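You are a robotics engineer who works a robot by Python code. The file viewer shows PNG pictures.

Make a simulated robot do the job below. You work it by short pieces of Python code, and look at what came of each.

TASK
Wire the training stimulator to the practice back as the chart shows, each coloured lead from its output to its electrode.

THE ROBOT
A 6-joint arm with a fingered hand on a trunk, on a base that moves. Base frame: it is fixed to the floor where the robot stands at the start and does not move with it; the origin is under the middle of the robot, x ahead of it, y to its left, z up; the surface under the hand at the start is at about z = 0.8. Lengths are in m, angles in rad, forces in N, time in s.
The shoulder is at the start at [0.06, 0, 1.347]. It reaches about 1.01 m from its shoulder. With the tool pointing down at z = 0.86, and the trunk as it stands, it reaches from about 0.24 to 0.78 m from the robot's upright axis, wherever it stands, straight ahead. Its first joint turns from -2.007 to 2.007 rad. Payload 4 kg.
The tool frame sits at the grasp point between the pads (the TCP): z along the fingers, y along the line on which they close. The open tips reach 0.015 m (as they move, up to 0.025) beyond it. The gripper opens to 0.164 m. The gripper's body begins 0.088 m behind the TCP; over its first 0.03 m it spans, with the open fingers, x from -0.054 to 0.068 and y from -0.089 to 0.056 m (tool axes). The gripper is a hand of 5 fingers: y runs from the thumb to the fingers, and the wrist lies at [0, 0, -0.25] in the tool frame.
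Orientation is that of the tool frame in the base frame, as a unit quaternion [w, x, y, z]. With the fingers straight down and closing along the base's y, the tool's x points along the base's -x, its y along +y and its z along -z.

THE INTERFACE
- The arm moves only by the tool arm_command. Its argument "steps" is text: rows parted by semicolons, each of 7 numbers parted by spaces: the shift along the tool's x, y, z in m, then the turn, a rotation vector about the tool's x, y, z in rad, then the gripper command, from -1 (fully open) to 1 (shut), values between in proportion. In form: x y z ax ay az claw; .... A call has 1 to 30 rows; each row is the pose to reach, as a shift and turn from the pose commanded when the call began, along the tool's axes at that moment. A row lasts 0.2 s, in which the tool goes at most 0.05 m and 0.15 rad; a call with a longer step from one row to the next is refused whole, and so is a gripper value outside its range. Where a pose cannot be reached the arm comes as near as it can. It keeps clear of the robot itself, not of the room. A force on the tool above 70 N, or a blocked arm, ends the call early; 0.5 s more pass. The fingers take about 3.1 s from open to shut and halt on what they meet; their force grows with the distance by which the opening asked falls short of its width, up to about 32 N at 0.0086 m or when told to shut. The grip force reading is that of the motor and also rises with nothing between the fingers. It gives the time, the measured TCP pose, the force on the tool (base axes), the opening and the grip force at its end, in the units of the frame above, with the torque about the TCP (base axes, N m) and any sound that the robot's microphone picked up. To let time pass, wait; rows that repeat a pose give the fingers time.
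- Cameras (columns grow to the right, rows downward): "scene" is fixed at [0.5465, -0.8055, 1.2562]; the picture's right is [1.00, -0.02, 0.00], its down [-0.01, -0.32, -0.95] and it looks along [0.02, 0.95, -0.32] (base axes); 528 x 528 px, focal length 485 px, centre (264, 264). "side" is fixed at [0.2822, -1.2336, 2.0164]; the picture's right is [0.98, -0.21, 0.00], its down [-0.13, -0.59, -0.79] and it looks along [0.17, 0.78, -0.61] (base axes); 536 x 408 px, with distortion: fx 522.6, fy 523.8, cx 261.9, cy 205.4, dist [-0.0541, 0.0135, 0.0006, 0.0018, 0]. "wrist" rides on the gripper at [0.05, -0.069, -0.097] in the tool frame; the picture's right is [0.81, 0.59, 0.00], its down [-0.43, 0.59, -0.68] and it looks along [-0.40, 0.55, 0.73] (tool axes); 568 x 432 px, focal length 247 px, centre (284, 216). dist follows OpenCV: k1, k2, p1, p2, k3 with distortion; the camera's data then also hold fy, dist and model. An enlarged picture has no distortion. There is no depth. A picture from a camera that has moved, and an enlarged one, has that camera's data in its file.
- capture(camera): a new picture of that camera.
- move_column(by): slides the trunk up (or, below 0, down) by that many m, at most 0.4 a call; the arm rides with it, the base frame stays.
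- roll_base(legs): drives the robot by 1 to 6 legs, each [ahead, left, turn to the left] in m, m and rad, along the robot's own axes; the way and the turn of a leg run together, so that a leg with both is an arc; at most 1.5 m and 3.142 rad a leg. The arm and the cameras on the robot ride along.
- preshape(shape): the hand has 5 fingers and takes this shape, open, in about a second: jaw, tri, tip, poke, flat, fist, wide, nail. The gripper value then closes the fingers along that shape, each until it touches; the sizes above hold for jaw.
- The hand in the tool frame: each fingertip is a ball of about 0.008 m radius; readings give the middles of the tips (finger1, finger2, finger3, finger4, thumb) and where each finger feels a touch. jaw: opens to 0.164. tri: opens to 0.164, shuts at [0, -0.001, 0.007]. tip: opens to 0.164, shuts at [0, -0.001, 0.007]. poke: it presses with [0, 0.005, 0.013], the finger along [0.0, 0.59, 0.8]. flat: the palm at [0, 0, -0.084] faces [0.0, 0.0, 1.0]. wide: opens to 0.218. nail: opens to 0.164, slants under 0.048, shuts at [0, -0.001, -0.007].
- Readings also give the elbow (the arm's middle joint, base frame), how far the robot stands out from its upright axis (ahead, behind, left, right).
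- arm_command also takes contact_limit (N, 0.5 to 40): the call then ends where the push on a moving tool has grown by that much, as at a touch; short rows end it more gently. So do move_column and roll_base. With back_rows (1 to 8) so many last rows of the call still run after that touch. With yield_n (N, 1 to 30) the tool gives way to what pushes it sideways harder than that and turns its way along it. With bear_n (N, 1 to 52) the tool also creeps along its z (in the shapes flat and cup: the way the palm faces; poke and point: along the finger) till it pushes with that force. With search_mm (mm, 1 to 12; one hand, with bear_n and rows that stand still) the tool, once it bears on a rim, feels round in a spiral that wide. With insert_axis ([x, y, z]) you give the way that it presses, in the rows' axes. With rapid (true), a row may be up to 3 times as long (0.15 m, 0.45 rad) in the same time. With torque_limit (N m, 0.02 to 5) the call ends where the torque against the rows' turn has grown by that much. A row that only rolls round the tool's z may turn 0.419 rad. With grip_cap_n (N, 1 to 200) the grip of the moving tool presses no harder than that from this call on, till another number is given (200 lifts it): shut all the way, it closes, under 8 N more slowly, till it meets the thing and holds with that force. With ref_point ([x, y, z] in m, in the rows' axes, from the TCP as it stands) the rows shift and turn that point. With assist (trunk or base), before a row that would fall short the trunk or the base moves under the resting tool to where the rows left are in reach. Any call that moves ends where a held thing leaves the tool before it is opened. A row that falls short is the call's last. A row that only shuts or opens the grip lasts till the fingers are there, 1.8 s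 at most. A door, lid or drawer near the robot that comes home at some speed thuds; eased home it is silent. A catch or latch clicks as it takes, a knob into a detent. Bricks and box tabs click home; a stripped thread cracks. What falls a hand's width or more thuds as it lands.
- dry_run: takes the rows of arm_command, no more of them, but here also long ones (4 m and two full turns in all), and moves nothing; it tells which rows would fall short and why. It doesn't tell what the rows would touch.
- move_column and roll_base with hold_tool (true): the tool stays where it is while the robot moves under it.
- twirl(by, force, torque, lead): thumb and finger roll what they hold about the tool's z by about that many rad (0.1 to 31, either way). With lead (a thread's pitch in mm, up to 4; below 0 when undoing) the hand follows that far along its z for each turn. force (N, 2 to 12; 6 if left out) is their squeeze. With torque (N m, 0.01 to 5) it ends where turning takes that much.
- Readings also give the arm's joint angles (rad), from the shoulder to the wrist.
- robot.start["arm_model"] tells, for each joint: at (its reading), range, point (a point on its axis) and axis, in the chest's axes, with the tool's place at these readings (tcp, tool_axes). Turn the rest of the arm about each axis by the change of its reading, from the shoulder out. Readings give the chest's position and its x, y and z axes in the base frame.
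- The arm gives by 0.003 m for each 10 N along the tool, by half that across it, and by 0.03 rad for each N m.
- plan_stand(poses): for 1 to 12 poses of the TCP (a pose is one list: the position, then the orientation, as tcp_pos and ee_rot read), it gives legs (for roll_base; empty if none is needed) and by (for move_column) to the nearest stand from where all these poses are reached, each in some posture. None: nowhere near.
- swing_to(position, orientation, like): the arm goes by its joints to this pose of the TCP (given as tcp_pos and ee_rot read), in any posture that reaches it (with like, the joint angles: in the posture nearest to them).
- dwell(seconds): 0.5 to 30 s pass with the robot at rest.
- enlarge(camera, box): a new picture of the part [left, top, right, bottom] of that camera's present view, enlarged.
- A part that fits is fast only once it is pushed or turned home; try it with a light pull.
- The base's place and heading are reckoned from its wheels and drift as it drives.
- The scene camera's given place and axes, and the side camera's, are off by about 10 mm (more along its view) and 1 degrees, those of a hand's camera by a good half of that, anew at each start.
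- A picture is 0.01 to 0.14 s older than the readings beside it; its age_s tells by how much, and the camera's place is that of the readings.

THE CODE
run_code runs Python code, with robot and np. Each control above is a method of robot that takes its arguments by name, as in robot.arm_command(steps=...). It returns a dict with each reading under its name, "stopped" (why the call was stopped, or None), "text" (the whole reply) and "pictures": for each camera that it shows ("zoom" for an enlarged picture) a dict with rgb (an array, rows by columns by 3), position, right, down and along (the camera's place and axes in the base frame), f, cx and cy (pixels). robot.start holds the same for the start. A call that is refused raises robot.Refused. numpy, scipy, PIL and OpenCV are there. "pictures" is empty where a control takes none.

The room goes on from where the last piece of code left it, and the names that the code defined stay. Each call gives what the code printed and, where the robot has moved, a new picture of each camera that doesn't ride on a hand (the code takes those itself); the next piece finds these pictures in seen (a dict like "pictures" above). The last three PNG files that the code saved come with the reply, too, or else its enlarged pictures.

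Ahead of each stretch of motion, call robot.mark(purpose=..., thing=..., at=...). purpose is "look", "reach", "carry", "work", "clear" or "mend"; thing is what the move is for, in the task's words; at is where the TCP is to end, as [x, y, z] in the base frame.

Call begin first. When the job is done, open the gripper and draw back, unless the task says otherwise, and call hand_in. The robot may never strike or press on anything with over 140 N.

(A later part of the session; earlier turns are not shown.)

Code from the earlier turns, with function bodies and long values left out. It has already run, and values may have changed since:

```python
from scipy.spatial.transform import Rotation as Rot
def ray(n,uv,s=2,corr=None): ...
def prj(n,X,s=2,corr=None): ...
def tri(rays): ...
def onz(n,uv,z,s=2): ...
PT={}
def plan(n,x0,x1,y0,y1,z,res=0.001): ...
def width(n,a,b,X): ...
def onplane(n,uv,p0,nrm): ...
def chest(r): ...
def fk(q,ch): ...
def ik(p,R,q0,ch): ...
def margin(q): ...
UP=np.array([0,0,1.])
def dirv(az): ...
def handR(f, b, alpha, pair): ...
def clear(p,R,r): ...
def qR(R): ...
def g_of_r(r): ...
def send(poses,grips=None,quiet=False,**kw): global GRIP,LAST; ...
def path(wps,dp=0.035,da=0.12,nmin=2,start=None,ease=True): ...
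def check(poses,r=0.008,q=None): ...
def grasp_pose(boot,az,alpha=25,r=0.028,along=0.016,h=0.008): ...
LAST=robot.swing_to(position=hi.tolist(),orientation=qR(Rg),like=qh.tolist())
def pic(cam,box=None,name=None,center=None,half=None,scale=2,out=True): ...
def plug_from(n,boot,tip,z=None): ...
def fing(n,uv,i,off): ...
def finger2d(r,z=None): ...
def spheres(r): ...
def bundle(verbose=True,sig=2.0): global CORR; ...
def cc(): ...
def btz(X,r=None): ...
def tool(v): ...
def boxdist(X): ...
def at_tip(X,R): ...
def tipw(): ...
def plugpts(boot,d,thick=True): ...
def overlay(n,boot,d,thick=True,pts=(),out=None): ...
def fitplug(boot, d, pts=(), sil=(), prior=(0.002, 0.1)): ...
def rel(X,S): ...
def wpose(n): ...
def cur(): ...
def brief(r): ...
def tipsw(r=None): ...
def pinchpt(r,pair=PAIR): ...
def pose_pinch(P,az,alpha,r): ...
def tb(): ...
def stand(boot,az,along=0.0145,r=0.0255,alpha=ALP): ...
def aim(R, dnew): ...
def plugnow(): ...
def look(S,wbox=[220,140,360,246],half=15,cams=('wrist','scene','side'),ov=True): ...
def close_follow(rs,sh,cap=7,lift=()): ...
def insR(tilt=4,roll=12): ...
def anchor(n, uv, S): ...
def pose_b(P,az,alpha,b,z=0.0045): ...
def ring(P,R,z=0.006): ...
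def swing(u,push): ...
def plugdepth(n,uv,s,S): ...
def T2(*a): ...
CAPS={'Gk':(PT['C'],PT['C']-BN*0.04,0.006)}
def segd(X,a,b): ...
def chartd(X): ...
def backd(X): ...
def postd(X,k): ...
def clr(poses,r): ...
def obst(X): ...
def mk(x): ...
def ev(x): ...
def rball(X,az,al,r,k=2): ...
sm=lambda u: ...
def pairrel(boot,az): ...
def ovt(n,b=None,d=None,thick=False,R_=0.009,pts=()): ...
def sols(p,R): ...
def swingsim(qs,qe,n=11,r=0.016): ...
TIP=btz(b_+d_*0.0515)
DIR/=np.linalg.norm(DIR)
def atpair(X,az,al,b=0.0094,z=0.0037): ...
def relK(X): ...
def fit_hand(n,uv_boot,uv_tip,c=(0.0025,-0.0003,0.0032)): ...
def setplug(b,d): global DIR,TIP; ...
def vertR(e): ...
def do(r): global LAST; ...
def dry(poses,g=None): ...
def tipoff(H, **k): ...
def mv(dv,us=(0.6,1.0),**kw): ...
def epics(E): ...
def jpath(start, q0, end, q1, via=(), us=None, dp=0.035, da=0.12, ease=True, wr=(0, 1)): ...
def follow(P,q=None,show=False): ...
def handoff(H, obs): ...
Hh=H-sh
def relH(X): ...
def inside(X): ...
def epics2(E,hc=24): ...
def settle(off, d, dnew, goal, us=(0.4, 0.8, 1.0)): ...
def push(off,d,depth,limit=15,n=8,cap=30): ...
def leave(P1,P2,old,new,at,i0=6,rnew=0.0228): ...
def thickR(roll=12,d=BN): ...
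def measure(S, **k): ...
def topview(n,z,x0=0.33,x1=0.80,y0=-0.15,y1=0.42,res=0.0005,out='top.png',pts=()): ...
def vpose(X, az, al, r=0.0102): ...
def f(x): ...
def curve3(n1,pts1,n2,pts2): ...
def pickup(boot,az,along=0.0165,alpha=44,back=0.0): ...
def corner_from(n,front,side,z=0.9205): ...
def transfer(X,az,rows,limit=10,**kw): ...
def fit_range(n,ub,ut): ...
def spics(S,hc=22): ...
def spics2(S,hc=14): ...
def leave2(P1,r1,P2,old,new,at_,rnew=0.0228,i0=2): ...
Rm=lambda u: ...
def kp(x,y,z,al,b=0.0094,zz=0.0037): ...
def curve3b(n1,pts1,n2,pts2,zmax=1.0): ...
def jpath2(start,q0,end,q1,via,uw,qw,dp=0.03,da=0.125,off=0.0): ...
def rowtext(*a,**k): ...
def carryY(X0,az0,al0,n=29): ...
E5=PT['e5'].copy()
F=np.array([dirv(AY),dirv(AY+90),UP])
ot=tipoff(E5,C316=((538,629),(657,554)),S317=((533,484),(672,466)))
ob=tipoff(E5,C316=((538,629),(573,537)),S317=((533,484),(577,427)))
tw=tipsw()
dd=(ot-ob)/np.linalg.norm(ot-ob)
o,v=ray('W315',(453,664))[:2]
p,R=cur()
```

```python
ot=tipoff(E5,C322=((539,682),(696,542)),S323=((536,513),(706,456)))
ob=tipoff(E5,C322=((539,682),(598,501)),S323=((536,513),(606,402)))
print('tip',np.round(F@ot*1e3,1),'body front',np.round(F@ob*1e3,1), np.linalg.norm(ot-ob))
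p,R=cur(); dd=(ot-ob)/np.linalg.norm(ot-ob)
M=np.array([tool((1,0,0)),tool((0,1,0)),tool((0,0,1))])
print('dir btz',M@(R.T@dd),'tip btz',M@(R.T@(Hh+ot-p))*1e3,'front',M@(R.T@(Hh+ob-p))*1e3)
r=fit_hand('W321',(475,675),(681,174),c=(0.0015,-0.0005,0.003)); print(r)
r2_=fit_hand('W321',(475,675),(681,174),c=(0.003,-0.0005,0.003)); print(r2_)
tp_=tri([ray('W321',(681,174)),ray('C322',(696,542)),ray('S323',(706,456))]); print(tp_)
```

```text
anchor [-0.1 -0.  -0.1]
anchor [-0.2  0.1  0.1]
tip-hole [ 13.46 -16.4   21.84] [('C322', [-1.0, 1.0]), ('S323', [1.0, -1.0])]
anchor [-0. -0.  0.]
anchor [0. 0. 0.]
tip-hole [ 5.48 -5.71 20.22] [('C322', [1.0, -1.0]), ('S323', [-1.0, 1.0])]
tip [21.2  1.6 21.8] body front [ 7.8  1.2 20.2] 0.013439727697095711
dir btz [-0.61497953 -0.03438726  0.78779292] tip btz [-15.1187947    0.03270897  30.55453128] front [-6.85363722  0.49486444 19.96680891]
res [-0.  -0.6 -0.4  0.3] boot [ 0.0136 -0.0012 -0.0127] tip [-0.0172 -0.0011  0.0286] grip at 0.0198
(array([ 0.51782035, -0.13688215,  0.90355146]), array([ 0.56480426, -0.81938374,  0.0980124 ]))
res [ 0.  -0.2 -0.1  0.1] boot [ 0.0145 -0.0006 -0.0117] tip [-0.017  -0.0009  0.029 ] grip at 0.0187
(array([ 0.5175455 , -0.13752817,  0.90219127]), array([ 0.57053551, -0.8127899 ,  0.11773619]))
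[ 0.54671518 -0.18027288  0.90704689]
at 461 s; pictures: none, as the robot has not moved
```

```python
setplug(*r2_)
TIPy,DIRy=TIP.copy(),DIR.copy()
# red arch (approximate)
ra=[np.array(x) for x in [(0.622,-0.1305,0.925),(0.621,-0.125,0.945),(0.615,-0.09,0.95),(0.60,-0.02,0.925),(0.585,0.05,0.89)]]
for i in range(4): CAPS['ra%d'%i]=[ra[i],ra[i+1],0.002]
def model(al,L=0.0328):
    global TIP,DIR
    a=np.radians(al); DIR=tool((-np.sin(a),-0.01,np.cos(a))); DIR/=np.linalg.norm(DIR)
    TIP=tool((0.0027,-0.0005,0.003))+DIR*L
sp=spheres(0.011); print(type(sp),len(sp))
import io,contextlib
for al in (38,28,20):
    model(al); print('alpha',al,np.round(M@TIP*1e3,1))
    for e in (40,60,80,100,125,140,155,170):
        v=at_tip(Hh-UP*0.013,vertR(e))
        s=[x for x in sols(*v) if x[5]>0]
        buf=io.StringIO()
        with contextlib.redirect_stdout(buf): clr([v],0.011)
        dct=eval(buf.getvalue())
        print('  ',e,np.round(s[0][4:],2) if s else None,{k:float(x[0]) for k,x in dct.items() if x[0]<15})
TIP,DIR=TIPy.copy(),DIRy.copy()
```

```text
TIP [-0.017  -0.0009  0.029 ] DIR [-0.613 -0.005  0.79 ] alpha 37.8
<class 'numpy.ndarray'> 66
alpha 38 [-17.5  -0.8  28.8]
   40 [-0.37  1.24 -1.94] {'e5': 0.6, 'ba2': 4.3, 'ba3': -2.2, 'ba4': -6.5, 'Rn': -0.5, 'ra0': -2.7, 'ra1': -2.7, 'ra2': 9.2}
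   60 [-0.56  1.08 -2.04] {'e5': 0.6, 'ba3': 3.2, 'ba4': 3.3, 'Rn': 11.4, 'ra0': 8.2, 'ra1': -5.0, 'ra2': -0.9}
   80 [-0.81  0.9  -2.08] {'e5': 0.6, 'ba3': 8.5, 'ba4': 9.4, 'ra1': 14.0, 'ra2': 12.8}
   100 [-1.15  0.74 -2.03] {'e5': 0.6, 'ba3': 14.4, 'ba4': 13.5}
   125 [-1.76  0.63 -1.81] {'e5': 0.6}
   140 [-2.19  0.63 -1.67] {'e5': 0.6}
   155 [-2.6   0.67 -1.59] {'e5': 0.6}
   170 [-2.98  0.7  -1.58] {'e5': 0.6}
alpha 28 [-12.7  -0.8  32. ]
   40 [-0.32  1.01 -1.95] {'e5': 2.1, 'ba2': 6.2, 'ba3': -0.3, 'ba4': -0.5, 'Rn': 14.3, 'ra0': 11.1, 'ra1': 11.1}
   60 [-0.49  0.89 -2.09] {'e5': 2.1, 'ba2': 13.5, 'ba3': 6.0, 'ba4': 6.5, 'ra0': 11.1, 'ra1': 7.0}
   80 [-0.71  0.74 -2.18] {'e5': 2.1, 'ba3': 9.6, 'ba4': 12.0}
   100 [-1.    0.59 -2.2 ] {'e5': 2.1, 'ba3': 14.1, 'ba4': 14.1}
   125 [-1.57  0.45 -2.05] {'e5': 2.1}
   140 [-2.02  0.41 -1.89] {'e5': 2.1}
   155 [-2.48  0.4  -1.74] {'e5': 2.1}
   170 [-2.91  0.41 -1.64] {'e5': 2.1}
alpha 20 [-8.5 -0.8 33.8]
   40 [-0.27  0.83 -1.99] {'e5': 3.6, 'ba2': 10.1, 'ba3': 4.0, 'ba4': 3.8}
   60 [-0.42  0.74 -2.16] {'e5': 3.6, 'ba2': 11.8, 'ba3': 7.8, 'ba4': 9.7}
   80 [-0.59  0.62 -2.3 ] {'e5': 3.6, 'ba3': 10.6, 'ba4': 14.5}
   100 [-0.83  0.49 -2.4 ] {'e5': 3.6, 'ba3': 14.0, 'ba4': 14.5}
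   125 [-1.26  0.33 -2.4 ] {'e5': 3.6}
   140 [-1.65  0.26 -2.29] {'e5': 3.6}
   155 [-2.15  0.21 -2.08] {'e5': 3.6}
   170 [-2.73  0.19 -1.81] {'e5': 3.6}
at 461 s; pictures: none, as the robot has not moved
```

```python
def model(al,L=0.0328):
    global TIP,DIR
    a=np.radians(al); DIR=np.array((-np.sin(a),-0.005,np.cos(a))); DIR/=np.linalg.norm(DIR)
    TIP=np.array((0.0027,-0.0005,0.003))+DIR*L
def clrd(P,r,lim=15):
    buf=io.StringIO()
    with contextlib.redirect_stdout(buf): clr(P,r)
    dct=eval(buf.getvalue())
    return {k:(float(x[0]),x[1]) for k,x in dct.items() if x[0]<lim}
for al in (38,28,20):
    model(al); print('alpha',al,np.round(TIP*1e3,1))
    for e in (40,60,80,100,125,140,155,170):
        v=at_tip(Hh-UP*0.013,vertR(e))
        s=[x for x in sols(*v) if x[5]>0]
        print('  ',e,np.round(s[0][4:],2) if s else None,{k:x[0] for k,x in clrd([v],0.011).items()})
TIP,DIR=TIPy.copy(),DIRy.copy()
print(np.round(spheres(0.011)[-8:],3))
```

```text
alpha 38 [-17.5  -0.7  28.8]
   40 [1.56 0.64 2.2 ] {'e5': 0.3}
   60 [1.09 0.76 2.35] {'e5': 0.3}
   80 [0.77 0.92 2.39] {'e5': 0.3, 'Bn': 6.0, 'ba0': 9.6, 'ba1': 4.0, 'ba2': 3.9, 'ba3': 10.7}
   100 [0.53 1.1  2.34] {'e5': 0.3, 'Bn': 13.4, 'ba0': 10.3, 'ba1': 8.3, 'ba2': -8.7, 'ba3': -7.0}
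   125 [0.3  1.28 2.2 ] {'e5': 0.3, 'Gn': -4.8, 'ba0': 10.2, 'ba1': -5.3, 'ba2': -4.9, 'ba3': -3.4, 'ba4': 5.0, 'ga0': -6.3, 'ga1': -5.2}
   140 [0.17 1.36 2.08] {'e5': 0.3, 'Gn': 13.0, 'ba1': 9.8, 'ba2': 2.2, 'ba3': 2.5, 'ba4': 3.3, 'ga0': 12.4, 'ga1': 1.9, 'ga2': -1.8}
   155 [0.05 1.4  1.95] {'e5': 0.3, 'ba1': 1.7, 'ba2': 1.2, 'ba3': -0.6, 'ba4': 9.0, 'ga2': 3.7, 'ga3': 3.6}
   170 [-0.08  1.4   1.81] {'e5': 0.3, 'ba1': 7.1, 'ba2': -3.7, 'ba3': -5.5, 'ba4': -1.3, 'ra0': 10.1, 'ra1': 10.1}
alpha 28 [-12.7  -0.7  32. ]
   40 [1.42 0.47 2.41] {'e5': 1.9}
   60 [0.99 0.59 2.51] {'e5': 1.9}
   80 [0.69 0.75 2.49] {'e5': 1.9, 'ba0': 9.2, 'ba1': 9.2, 'ba2': 6.3, 'ba3': 7.8}
   100 [0.48 0.89 2.39] {'e5': 1.9, 'ba0': 14.6, 'ba1': 14.5, 'ba2': 0.3, 'ba3': -2.6}
   125 [0.26 1.04 2.22] {'e5': 1.9, 'ba1': -4.5, 'ba2': -8.4, 'ba3': 2.9, 'ba4': 7.5, 'ga0': 6.1, 'ga1': 6.1}
   140 [0.15 1.1  2.09] {'e5': 1.9, 'ba1': 11.7, 'ba2': -10.3, 'ba3': -7.9, 'ba4': 8.7, 'ga1': 14.0, 'ga2': 13.5}
   155 [0.04 1.13 1.95] {'e5': 1.9, 'ba1': 14.5, 'ba2': -0.5, 'ba3': -9.6, 'ba4': 12.3}
   170 [-0.07  1.12  1.81] {'e5': 1.9, 'ba1': 13.1, 'ba2': 5.2, 'ba3': -8.2, 'ba4': 1.2}
alpha 20 [-8.5 -0.7 33.8]
   40 [1.16 0.35 2.72] {'e5': 3.6}
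   60 [0.83 0.48 2.71] {'e5': 3.6}
   80 [0.59 0.61 2.61] {'e5': 3.6, 'ba2': 7.3, 'ba3': 7.2}
   100 [0.41 0.73 2.47] {'e5': 3.6, 'ba2': 6.3, 'ba3': 1.9}
   125 [0.23 0.85 2.25] {'e5': 3.6, 'ba1': 5.6, 'ba2': 1.2, 'ba3': 7.6, 'ba4': 9.9}
   140 [0.13 0.89 2.11] {'e5': 3.5, 'ba2': -6.0, 'ba3': -4.5, 'ba4': 11.8}
   155 [0.03 0.92 1.96] {'e5': 3.5, 'ba2': 0.9, 'ba3': -9.2, 'ba4': 13.3}
   170 [-0.06  0.91  1.81] {'e5': 3.5, 'ba2': 13.5, 'ba3': -4.1, 'ba4': 5.4}
[[ 0.    -0.011  0.007  0.008]
 [ 0.    -0.038 -0.1    0.019]
 [ 0.     0.    -0.13   0.045]
 [ 0.     0.    -0.16   0.036]
 [ 0.     0.    -0.19   0.04 ]
 [ 0.     0.    -0.22   0.045]
 [ 0.     0.    -0.25   0.055]
 [ 0.054 -0.074 -0.103  0.019]]
at 461 s; pictures: none, as the robot has not moved
```

```python
model(34)
hv=at_tip(Hh+UP*0.014,vertR(65)); q1=[x for x in sols(*hv) if x[5]>0 and x[6]>0][0]; print(np.round(hv[0],4),np.round(q1,2))
TIP,DIR=TIPy.copy(),DIRy.copy()
st0=cur(); q0=np.array(LAST['joint angles'])
via=[st0[0]+np.array([0.002,-0.004,0.016]),hv[0]+np.array([-0.001,0.002,0.002])]
for da in (0.12,0.13,0.11):
    P=jpath2(st0,q0,hv,q1,via,[0.4,0.7],[(1.0,-0.37,2.15),(1.0,0.15,2.29)],da=da)
    print(len(P)); follow(P,show=(da==0.12)); print(clrd(P,0.011))
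    print(np.round([(p+R@tool(TIP)-Hh)[2]*1e3 for p,R in P],0))
    dry(P)
```

```text
[ 0.5308 -0.1672  0.9317] [0.61 1.01 0.   1.76 0.94 0.74 2.45]
18
[ 0.527 -0.152  0.91 ] [-0.07  1.16  0.    2.06  1.   -1.03  1.98]
[ 0.527 -0.152  0.911] [-0.04  1.11  0.    2.07  1.   -0.94  2.  ]
[ 0.528 -0.153  0.913] [-0.01  1.05  0.    2.09  1.   -0.83  2.03]
[ 0.528 -0.153  0.915] [ 0.02  1.01  0.    2.1   1.   -0.72  2.06]
[ 0.528 -0.154  0.917] [ 0.06  0.97  0.    2.1   1.   -0.61  2.09]
[ 0.528 -0.154  0.919] [ 0.1   0.93  0.    2.1   1.   -0.51  2.11]
[ 0.529 -0.155  0.921] [ 0.15  0.9   0.    2.09  1.   -0.4   2.14]
[ 0.529 -0.155  0.923] [ 0.19  0.88  0.    2.08  1.   -0.29  2.17]
[ 0.529 -0.156  0.925] [ 0.24  0.86  0.    2.07  1.   -0.18  2.2 ]
[ 0.529 -0.157  0.926] [ 0.28  0.85  0.    2.05  1.   -0.07  2.23]
[ 0.529 -0.158  0.928] [0.33 0.85 0.   2.03 1.   0.03 2.26]
[ 0.529 -0.16   0.93 ] [0.38 0.85 0.   2.01 1.   0.14 2.29]
[ 0.529 -0.161  0.932] [0.43 0.86 0.   1.98 1.   0.25 2.32]
[ 0.53  -0.163  0.933] [0.48 0.88 0.   1.94 0.99 0.37 2.35]
[ 0.53  -0.164  0.934] [0.53 0.91 0.   1.89 0.98 0.49 2.38]
[ 0.53  -0.166  0.933] [0.57 0.95 0.   1.83 0.96 0.61 2.41]
[ 0.53  -0.167  0.932] [0.6  0.99 0.   1.78 0.95 0.7  2.44]
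[ 0.531 -0.167  0.932] [0.61 1.01 0.   1.76 0.94 0.74 2.45]
rows 18 margin 0.39 step 0.12 [0.61 1.01 0.   1.76 0.94 0.74 2.45]
{'e5': (6.3, 0)}
[24. 23. 22. 21. 20. 20. 19. 18. 17. 17. 17. 17. 17. 17. 17. 16. 15. 14.]
every row is in reach
fingertips at the last pose, as now bent (base frame): [[0.527, -0.171, 0.927], [0.521, -0.164, 0.929], [0.521, -0.155, 0.933], [0.542, -0.163, 0.933], [0.538, -0.171, 0.928]]
17
rows 17 margin 0.39 step 0.13 [0.61 1.01 0.   1.76 0.94 0.74 2.45]
{'e5': (6.3, 0)}
[24. 23. 22. 21. 20. 19. 18. 18. 17. 17. 17. 17. 17. 17. 16. 15. 14.]
every row is in reach
fingertips at the last pose, as now bent (base frame): [[0.527, -0.171, 0.927], [0.521, -0.164, 0.929], [0.521, -0.155, 0.933], [0.542, -0.163, 0.933], [0.538, -0.171, 0.928]]
19
rows 19 margin 0.39 step 0.12 [0.61 1.01 0.   1.76 0.94 0.74 2.45]
{'e5': (6.2, 0)}
[24. 23. 22. 22. 21. 20. 19. 18. 17. 17. 17. 17. 17. 17. 17. 17. 16. 15.
 14.]
every row is in reach
fingertips at the last pose, as now bent (base frame): [[0.527, -0.171, 0.927], [0.521, -0.164, 0.929], [0.521, -0.155, 0.933], [0.542, -0.163, 0.933], [0.538, -0.171, 0.928]]
at 461 s; pictures: scene, side
```

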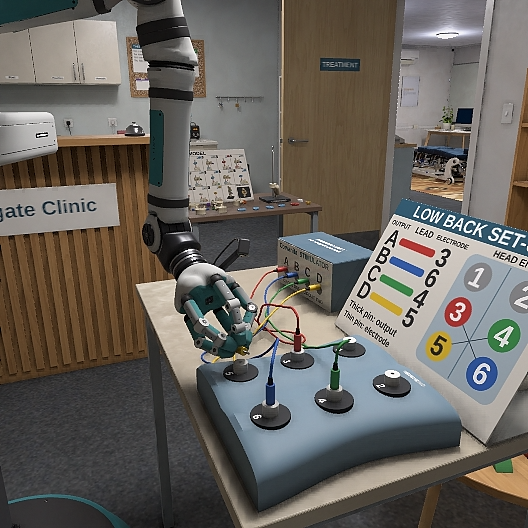

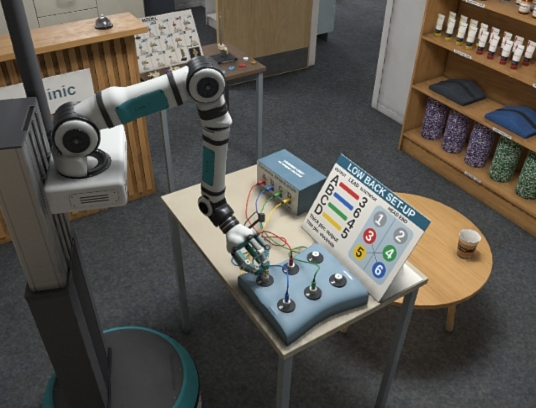

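```python
P=jpath2(st0,q0,hv,q1,via,[0.4,0.7],[(1.0,-0.37,2.15),(1.0,0.15,2.29)],da=0.12)
robot.mark(purpose='carry',thing="yellow lead's thin plug",at=np.round(hv[0],3).tolist())
send(P,[1.0]*len(P),grip_cap_n=30); tb()
epics2(E5)
```

```text
stopped: None {'time': 466.0, 'tcp_pos': [0.5297, -0.166, 0.9316], 'ft_force': [0.6, 0.1, -1.3], 'finger_gap': 0.0204, 'grip_force': 30.2, 'joint angles': [0.621, 1.007, 0.0, 1.763, 0.944, 0.745, 2.442]}
  tips [[0.0065, -0.0032, 0.0013], [0.006, 0.006, 0.0008], [-0.0024, 0.0128, 0.0023], [-0.0101, -0.0064, 0.0034], [0.0001, -0.0099, 0.0022]] {'touch': [None, None, [-0.0013, 0.0083, 0.0033], [-0.0073, -0.0056, 0.0035], None]}
tips btz [[-7.2, -1.0, 1.3], [-3.9, 7.6, 0.8], [6.2, 11.4, 2.3], [7.6, -9.2, 3.4], [-3.2, -9.4, 2.2]]
touch btz [None, None, [3.8, 7.5, 3.3], [5.2, -7.6, 3.5], None]
W324 C325 S326
W324 tip [560. 294.] hole [582. 161.]
C325 tip [504. 563.] hole [541. 721.]
S326 tip [519. 407.] hole [533. 483.]
at 466 s; pictures: scene, side, W324.png, C325.png, S326.png
```

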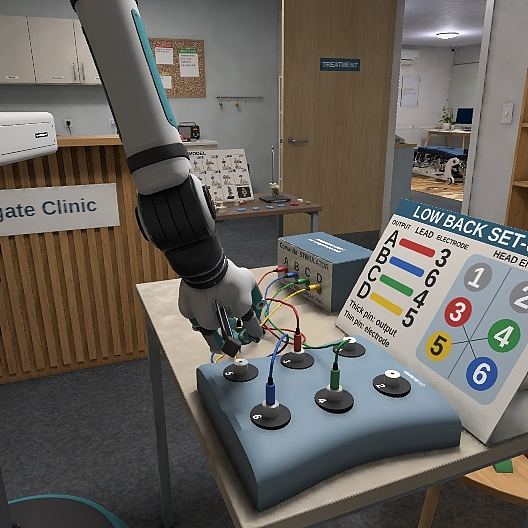

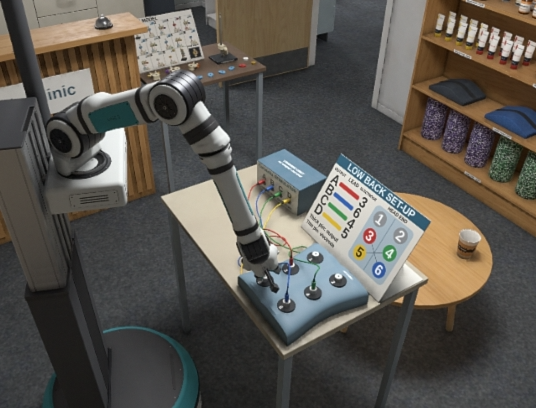

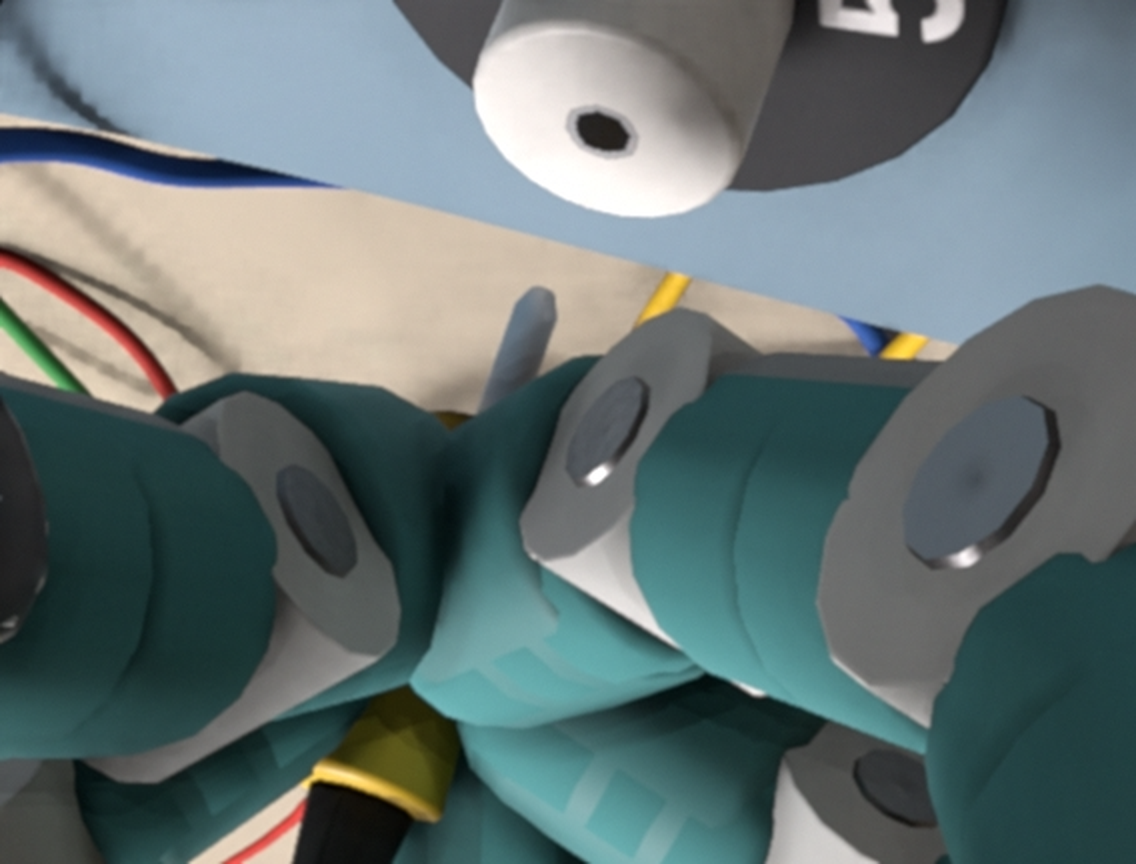

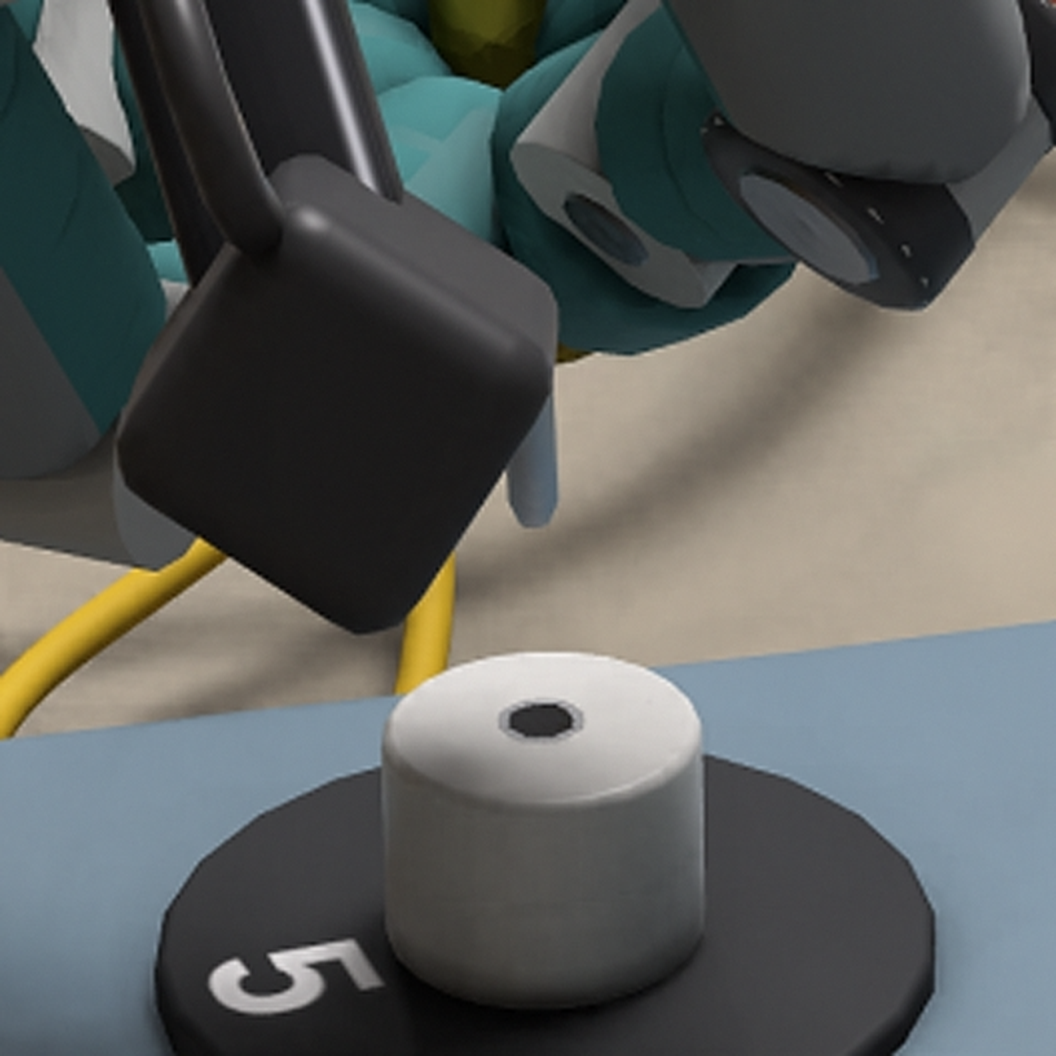

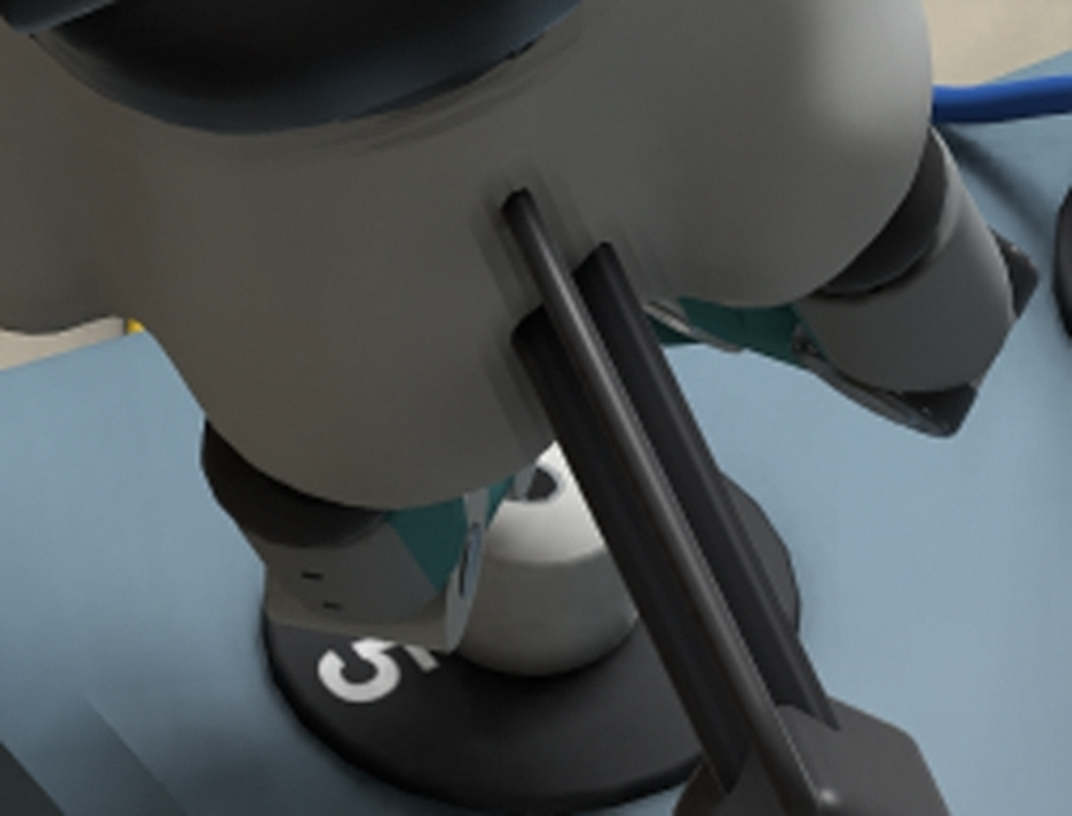

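```python
n=pic('wrist',box=[190,130,380,274]); print(n)
n2=pic('scene',center=E5+UP*0.04,half=40)
```

```text
W327
at 466 s; pictures: W327.png, C328.png
```

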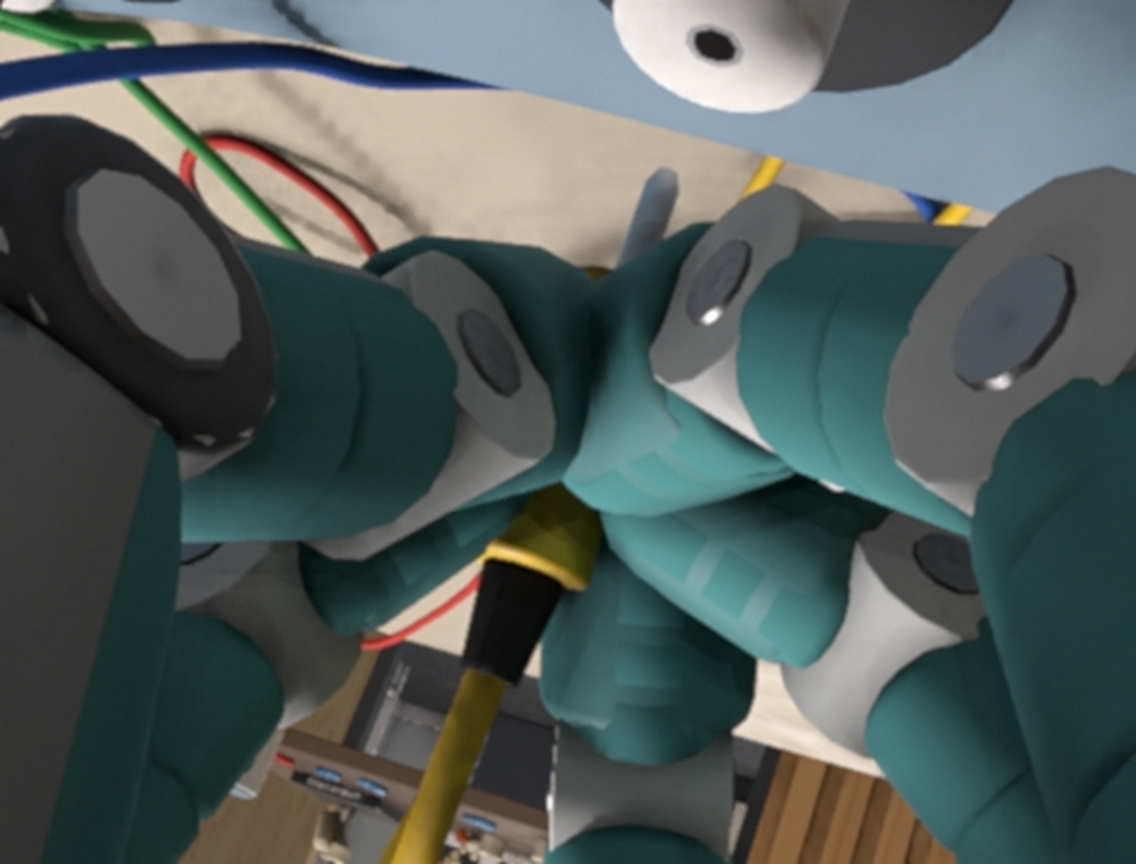

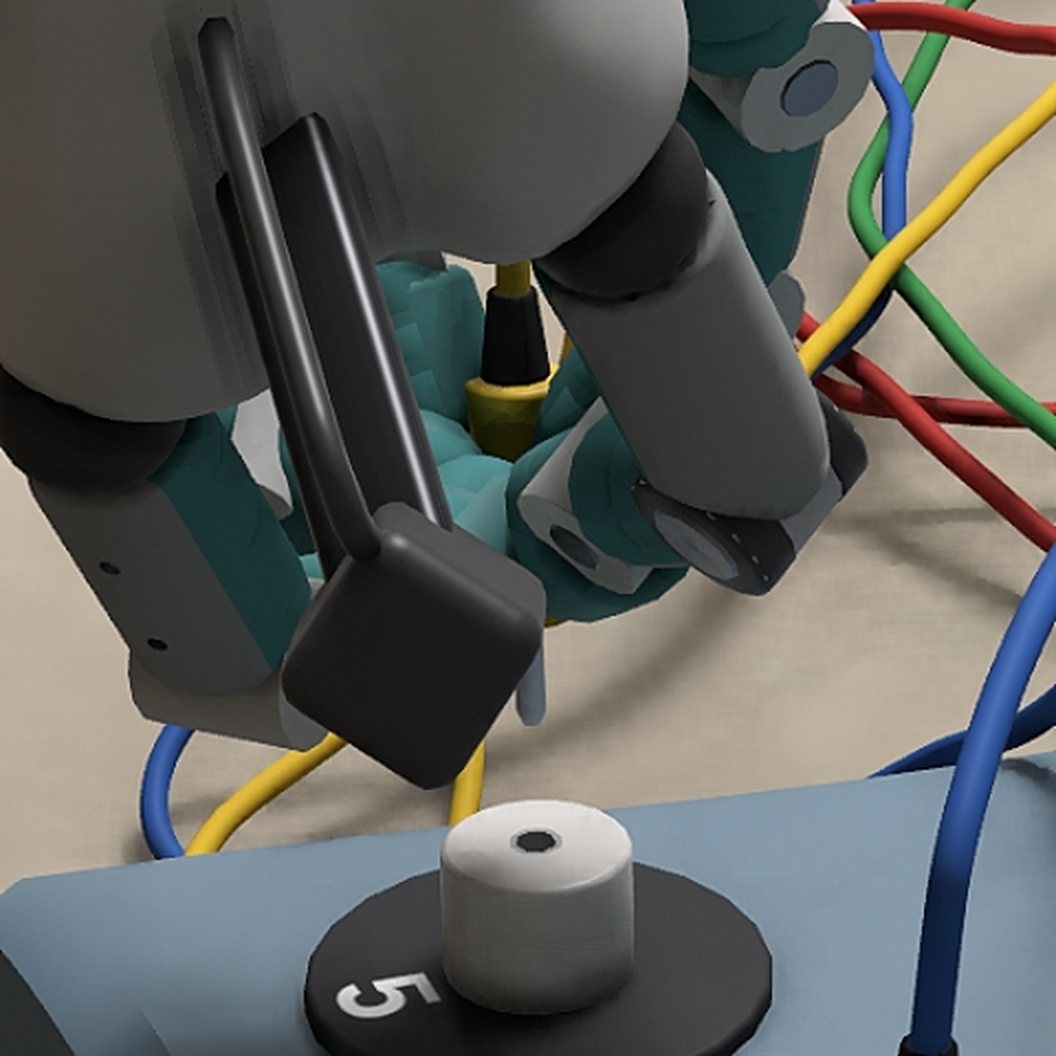

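```python
rr=fit_hand('W327',(487,676),(665,169),c=(0.002,-0.0005,0.003)); print(rr)
setplug(*rr); TIPf,DIRf=TIP.copy(),DIR.copy()
offf=tipw()-Hh; print('tip-Hh',offf*1e3)
print('hole by wrist on z',onz('W327',(715,45),0.884))
rm=measure(E5,W327=((715,45),(665,169),(487,676)),C328=((535,841),(532,725),(512,291)))
TIP,DIR=TIPf.copy(),DIRf.copy()
for e in (30,40,45):
    v=at_tip(Hh-UP*0.013,vertR(e)); print(e,[np.round(x,2).tolist() for x in sols(*v) if x[5]>0],clrd([v],0.011,30))
```

```text
res [ 0.  -0.5  0.  -0. ] boot [ 0.0132 -0.0003 -0.0126] tip [-0.0163 -0.0022  0.0296] grip at 0.0192
(array([ 0.53130737, -0.16289104,  0.94886683]), array([ 0.0270095 , -0.03149694, -0.99913884]))
TIP [-0.0163 -0.0022  0.0296] DIR [-0.573 -0.038  0.819] alpha 35.0
tip-Hh [-0.18005489 -0.70239519 13.44846566]
hole by wrist on z [ 0.53243775 -0.16672288  0.884     ]
anchor [0.7 1.6 2.1]
anchor [ 0.1 -0.1 -0.1]
W327 tip res [ 2. -1.] boot res [1. 1.]
C328 tip res [ 1. -1.] boot res [1. 0.]
TIP [-0.0157 -0.0014  0.0316] DIR [-0.595 -0.049  0.802] alpha 36.5
len 0.0522 off [ 0.07  1.32 14.17] BN,bt,z [ 0.64 -1.16 14.17] az -67.5 el -86.2
30 [[0.6, 1.01, 0.0, 1.97, 1.73, 0.57, 2.23]] {'back': (22.8, 0), 'e5': (0.7, 0), 'ba3': (27.6, 0), 'ba4': (29.8, 0)}
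40 [[0.62, 1.03, 0.0, 1.9, 1.46, 0.6, 2.33]] {'back': (22.8, 0), 'e5': (0.7, 0), 'ba3': (26.6, 0), 'ba4': (28.7, 0)}
45 [[0.62, 1.04, 0.0, 1.86, 1.33, 0.62, 2.37]] {'back': (22.8, 0), 'e5': (0.7, 0), 'ba3': (26.3, 0), 'ba4': (28.3, 0)}
at 466 s; pictures: none, as the robot has not moved
```

```python
DIR=(DIRf+np.array([-0.595,-0.049,0.802]))/2; DIR/=np.linalg.norm(DIR)
TIP=(TIPf+np.array([-0.0157,-0.0014,0.0316]))/2
off=np.array([0.0,0.001,0.014])
t0=tipw(); t1=t0-off+UP*0.004
R0=cur()[1]; R1=vertR(43)
from scipy.spatial.transform import Slerp as SL
sl=SL([0,1],Rot.from_matrix([R0,R1]))
P=[at_tip(t0+(t1-t0)*u,sl(u).as_matrix()) for u in (0.15,0.42,0.69,0.9,1.0)]
follow(P)
robot.mark(purpose='carry',thing="yellow lead's thin plug",at=np.round(P[-1][0],3).tolist())
send(P); tb()
print(pic('wrist',box=[230,130,380,244]))
print(pic('scene',center=E5+UP*0.022,half=28))
print(pic('side',center=E5+UP*0.008,half=14))
```

```text
rows 5 margin 0.57 step 0.11 [0.63 1.   0.   1.9  1.35 0.63 2.38]
stopped: None {'time': 467.5, 'tcp_pos': [0.5277, -0.1657, 0.9214], 'ft_force': [0.3, 0.0, -0.1], 'finger_gap': 0.0204, 'grip_force': 30.6, 'joint angles': [0.639, 0.995, 0.0, 1.888, 1.325, 0.641, 2.407]}
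  tips [[0.0065, -0.0032, 0.0013], [0.006, 0.006, 0.0008], [-0.0024, 0.0128, 0.0023], [-0.0101, -0.0064, 0.0034], [0.0001, -0.0099, 0.0022]] {'touch': [None, None, [-0.0007, 0.0092, 0.0032], [-0.0075, -0.005, 0.0033], None]}
tips btz [[-7.2, -1.0, 1.3], [-3.9, 7.6, 0.8], [6.2, 11.4, 2.3], [7.6, -9.2, 3.4], [-3.2, -9.4, 2.2]]
touch btz [None, None, [3.5, 8.5, 3.2], [5.6, -7.1, 3.3], None]
W329
C330
S331
at 467 s; pictures: scene, side, W329.png, C330.png, S331.png
```

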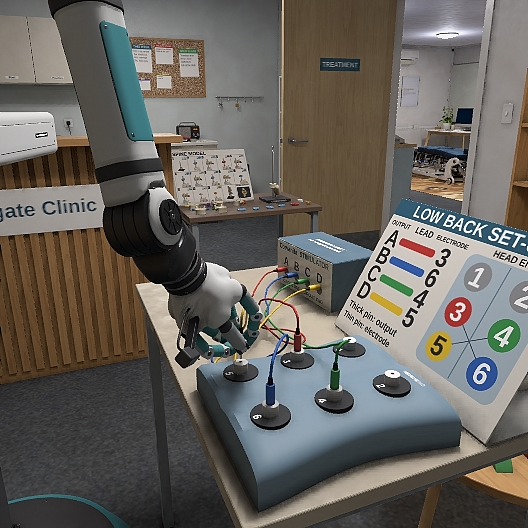

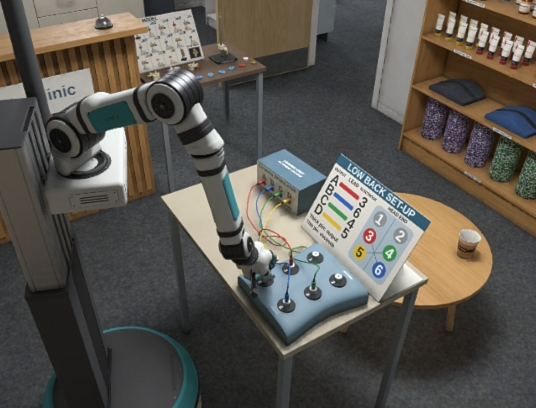

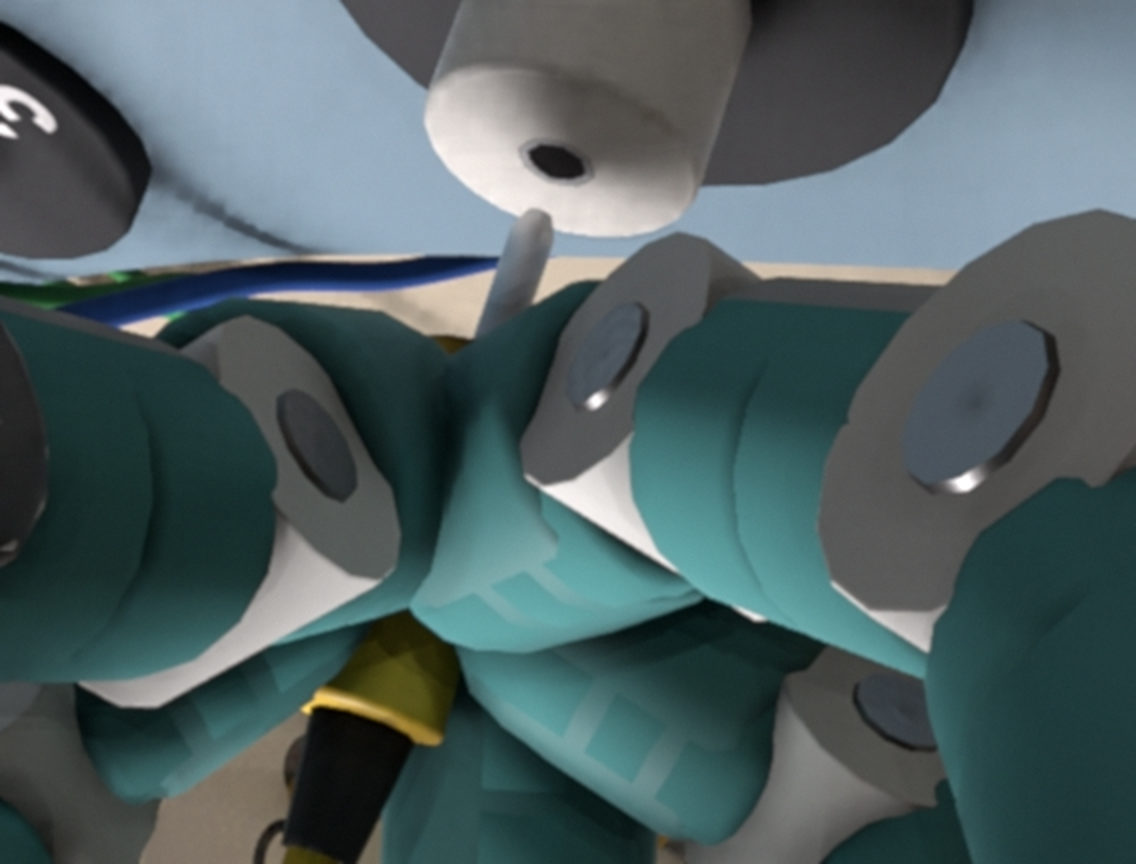

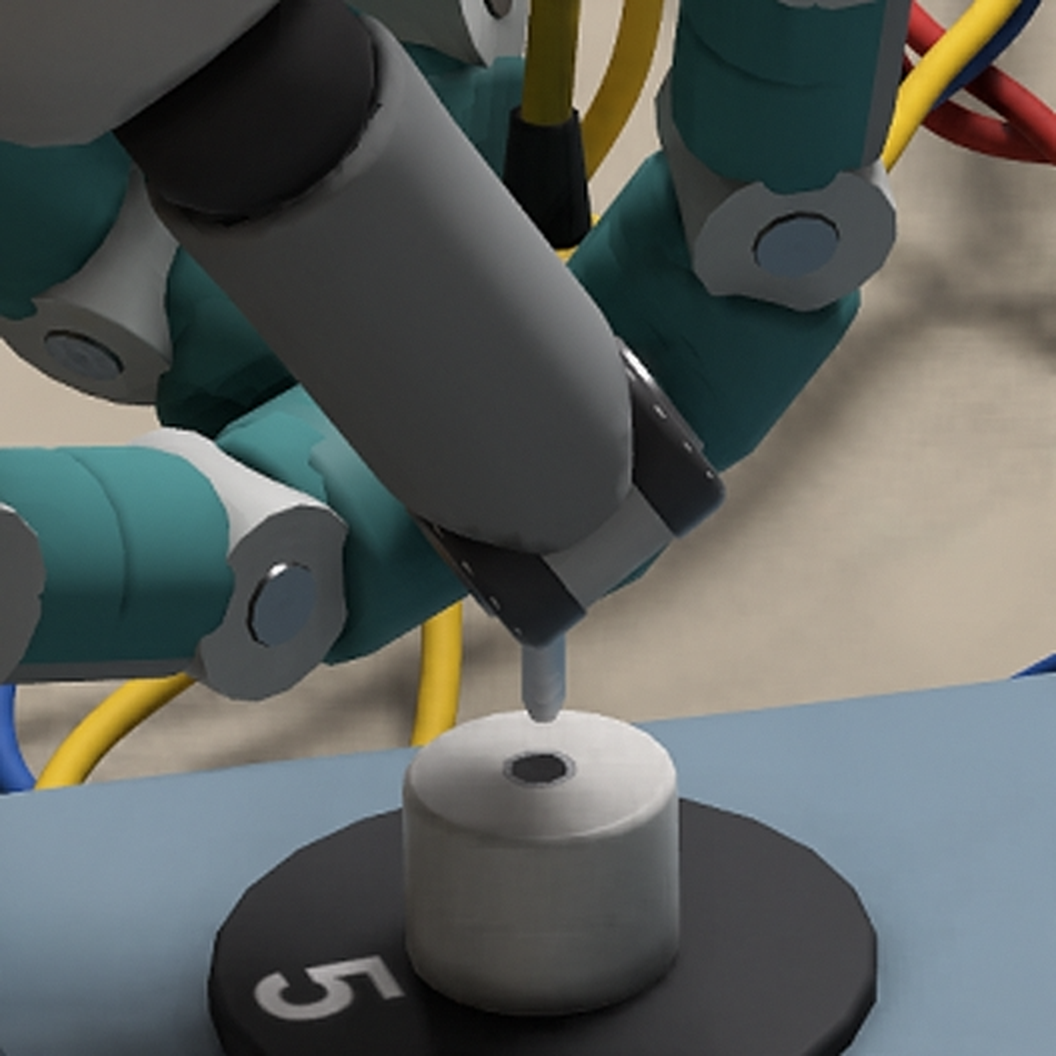

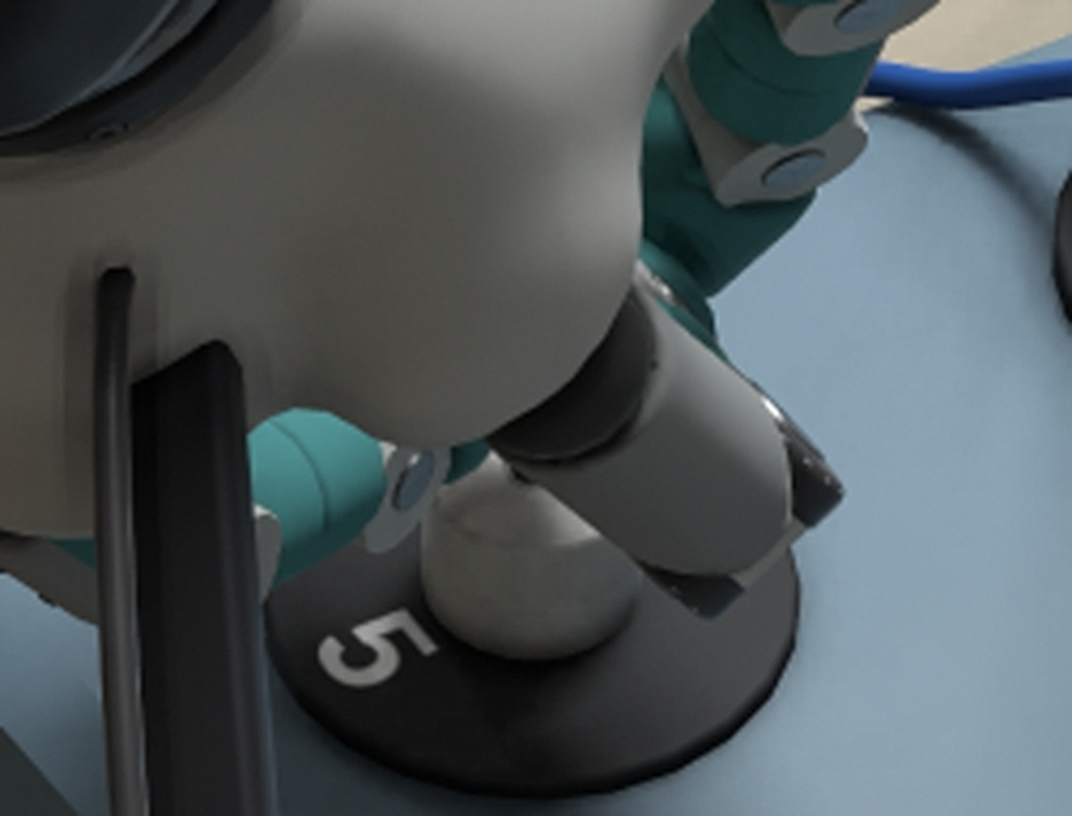

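```python
off,d=measure(E5,W329=((556,162),(537,212),(315,852)),C330=((539,769),(543,719),(546,113)))
print(tipw()-t0, (t1-t0))
```

```text
anchor [0.4 1.2 2. ]
anchor [-0. -0. -0.]
W329 tip res [ 0. -0.] boot res [-0. -0.]
C330 tip res [ 0. -0.] boot res [-0. -0.]
TIP [-0.0153 -0.0015  0.032 ] DIR [-0.619 -0.068  0.783] alpha 38.3
len 0.0518 off [0.39 0.6  4.15] BN,bt,z [ 0.61 -0.37  4.15] az -115.0 el -87.0
[ 0.00063766  0.00061811 -0.01057194] [ 0.    -0.001 -0.01 ]
at 467 s; pictures: none, as the robot has not moved
```

```python
robot.mark(purpose='work',thing="yellow lead's thin plug",at=np.round(cur()[0]-UP*0.019,3).tolist())
push(off,-UP,0.0205)
print(LAST.get('heard'))
print(pic('wrist',box=[230,130,380,244]))
print(pic('scene',center=E5+UP*0.015,half=28))
print(pic('side',center=E5+UP*0.008,half=14))
```

```text
stopped: stopped in row 9: the force on the tool changed by as much as was asked; the commanded pose now lies on the row's line, as far along as the tool got {'time': 470.0, 'tcp_pos': [0.5269, -0.1672, 0.9037], 'ft_force': [-3.4, -0.6, 3.3], 'finger_gap': 0.0204, 'grip_force': 30.4, 'joint angles': [0.642, 1.044, 0.0, 1.855, 1.34, 0.639, 2.382]}
  tips [[0.0053, -0.0034, -0.0002], [0.006, 0.006, 0.0008], [-0.0024, 0.0128, 0.0023], [-0.0101, -0.0064, 0.0034], [0.0001, -0.0099, 0.0022]] {'touch': [None, None, None, [-0.0064, -0.0058, 0.0029], None], 'heard': 'snap'}
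tips btz [[-6.1, -1.6, -0.2], [-3.9, 7.6, 0.8], [6.2, 11.4, 2.3], [7.6, -9.2, 3.4], [-3.2, -9.4, 2.2]]
touch btz [None, None, None, [4.3, -7.5, 2.9], None]
snap
W332
C333
S334
at 470 s; pictures: scene, side, W332.png, C333.png, S334.png
```

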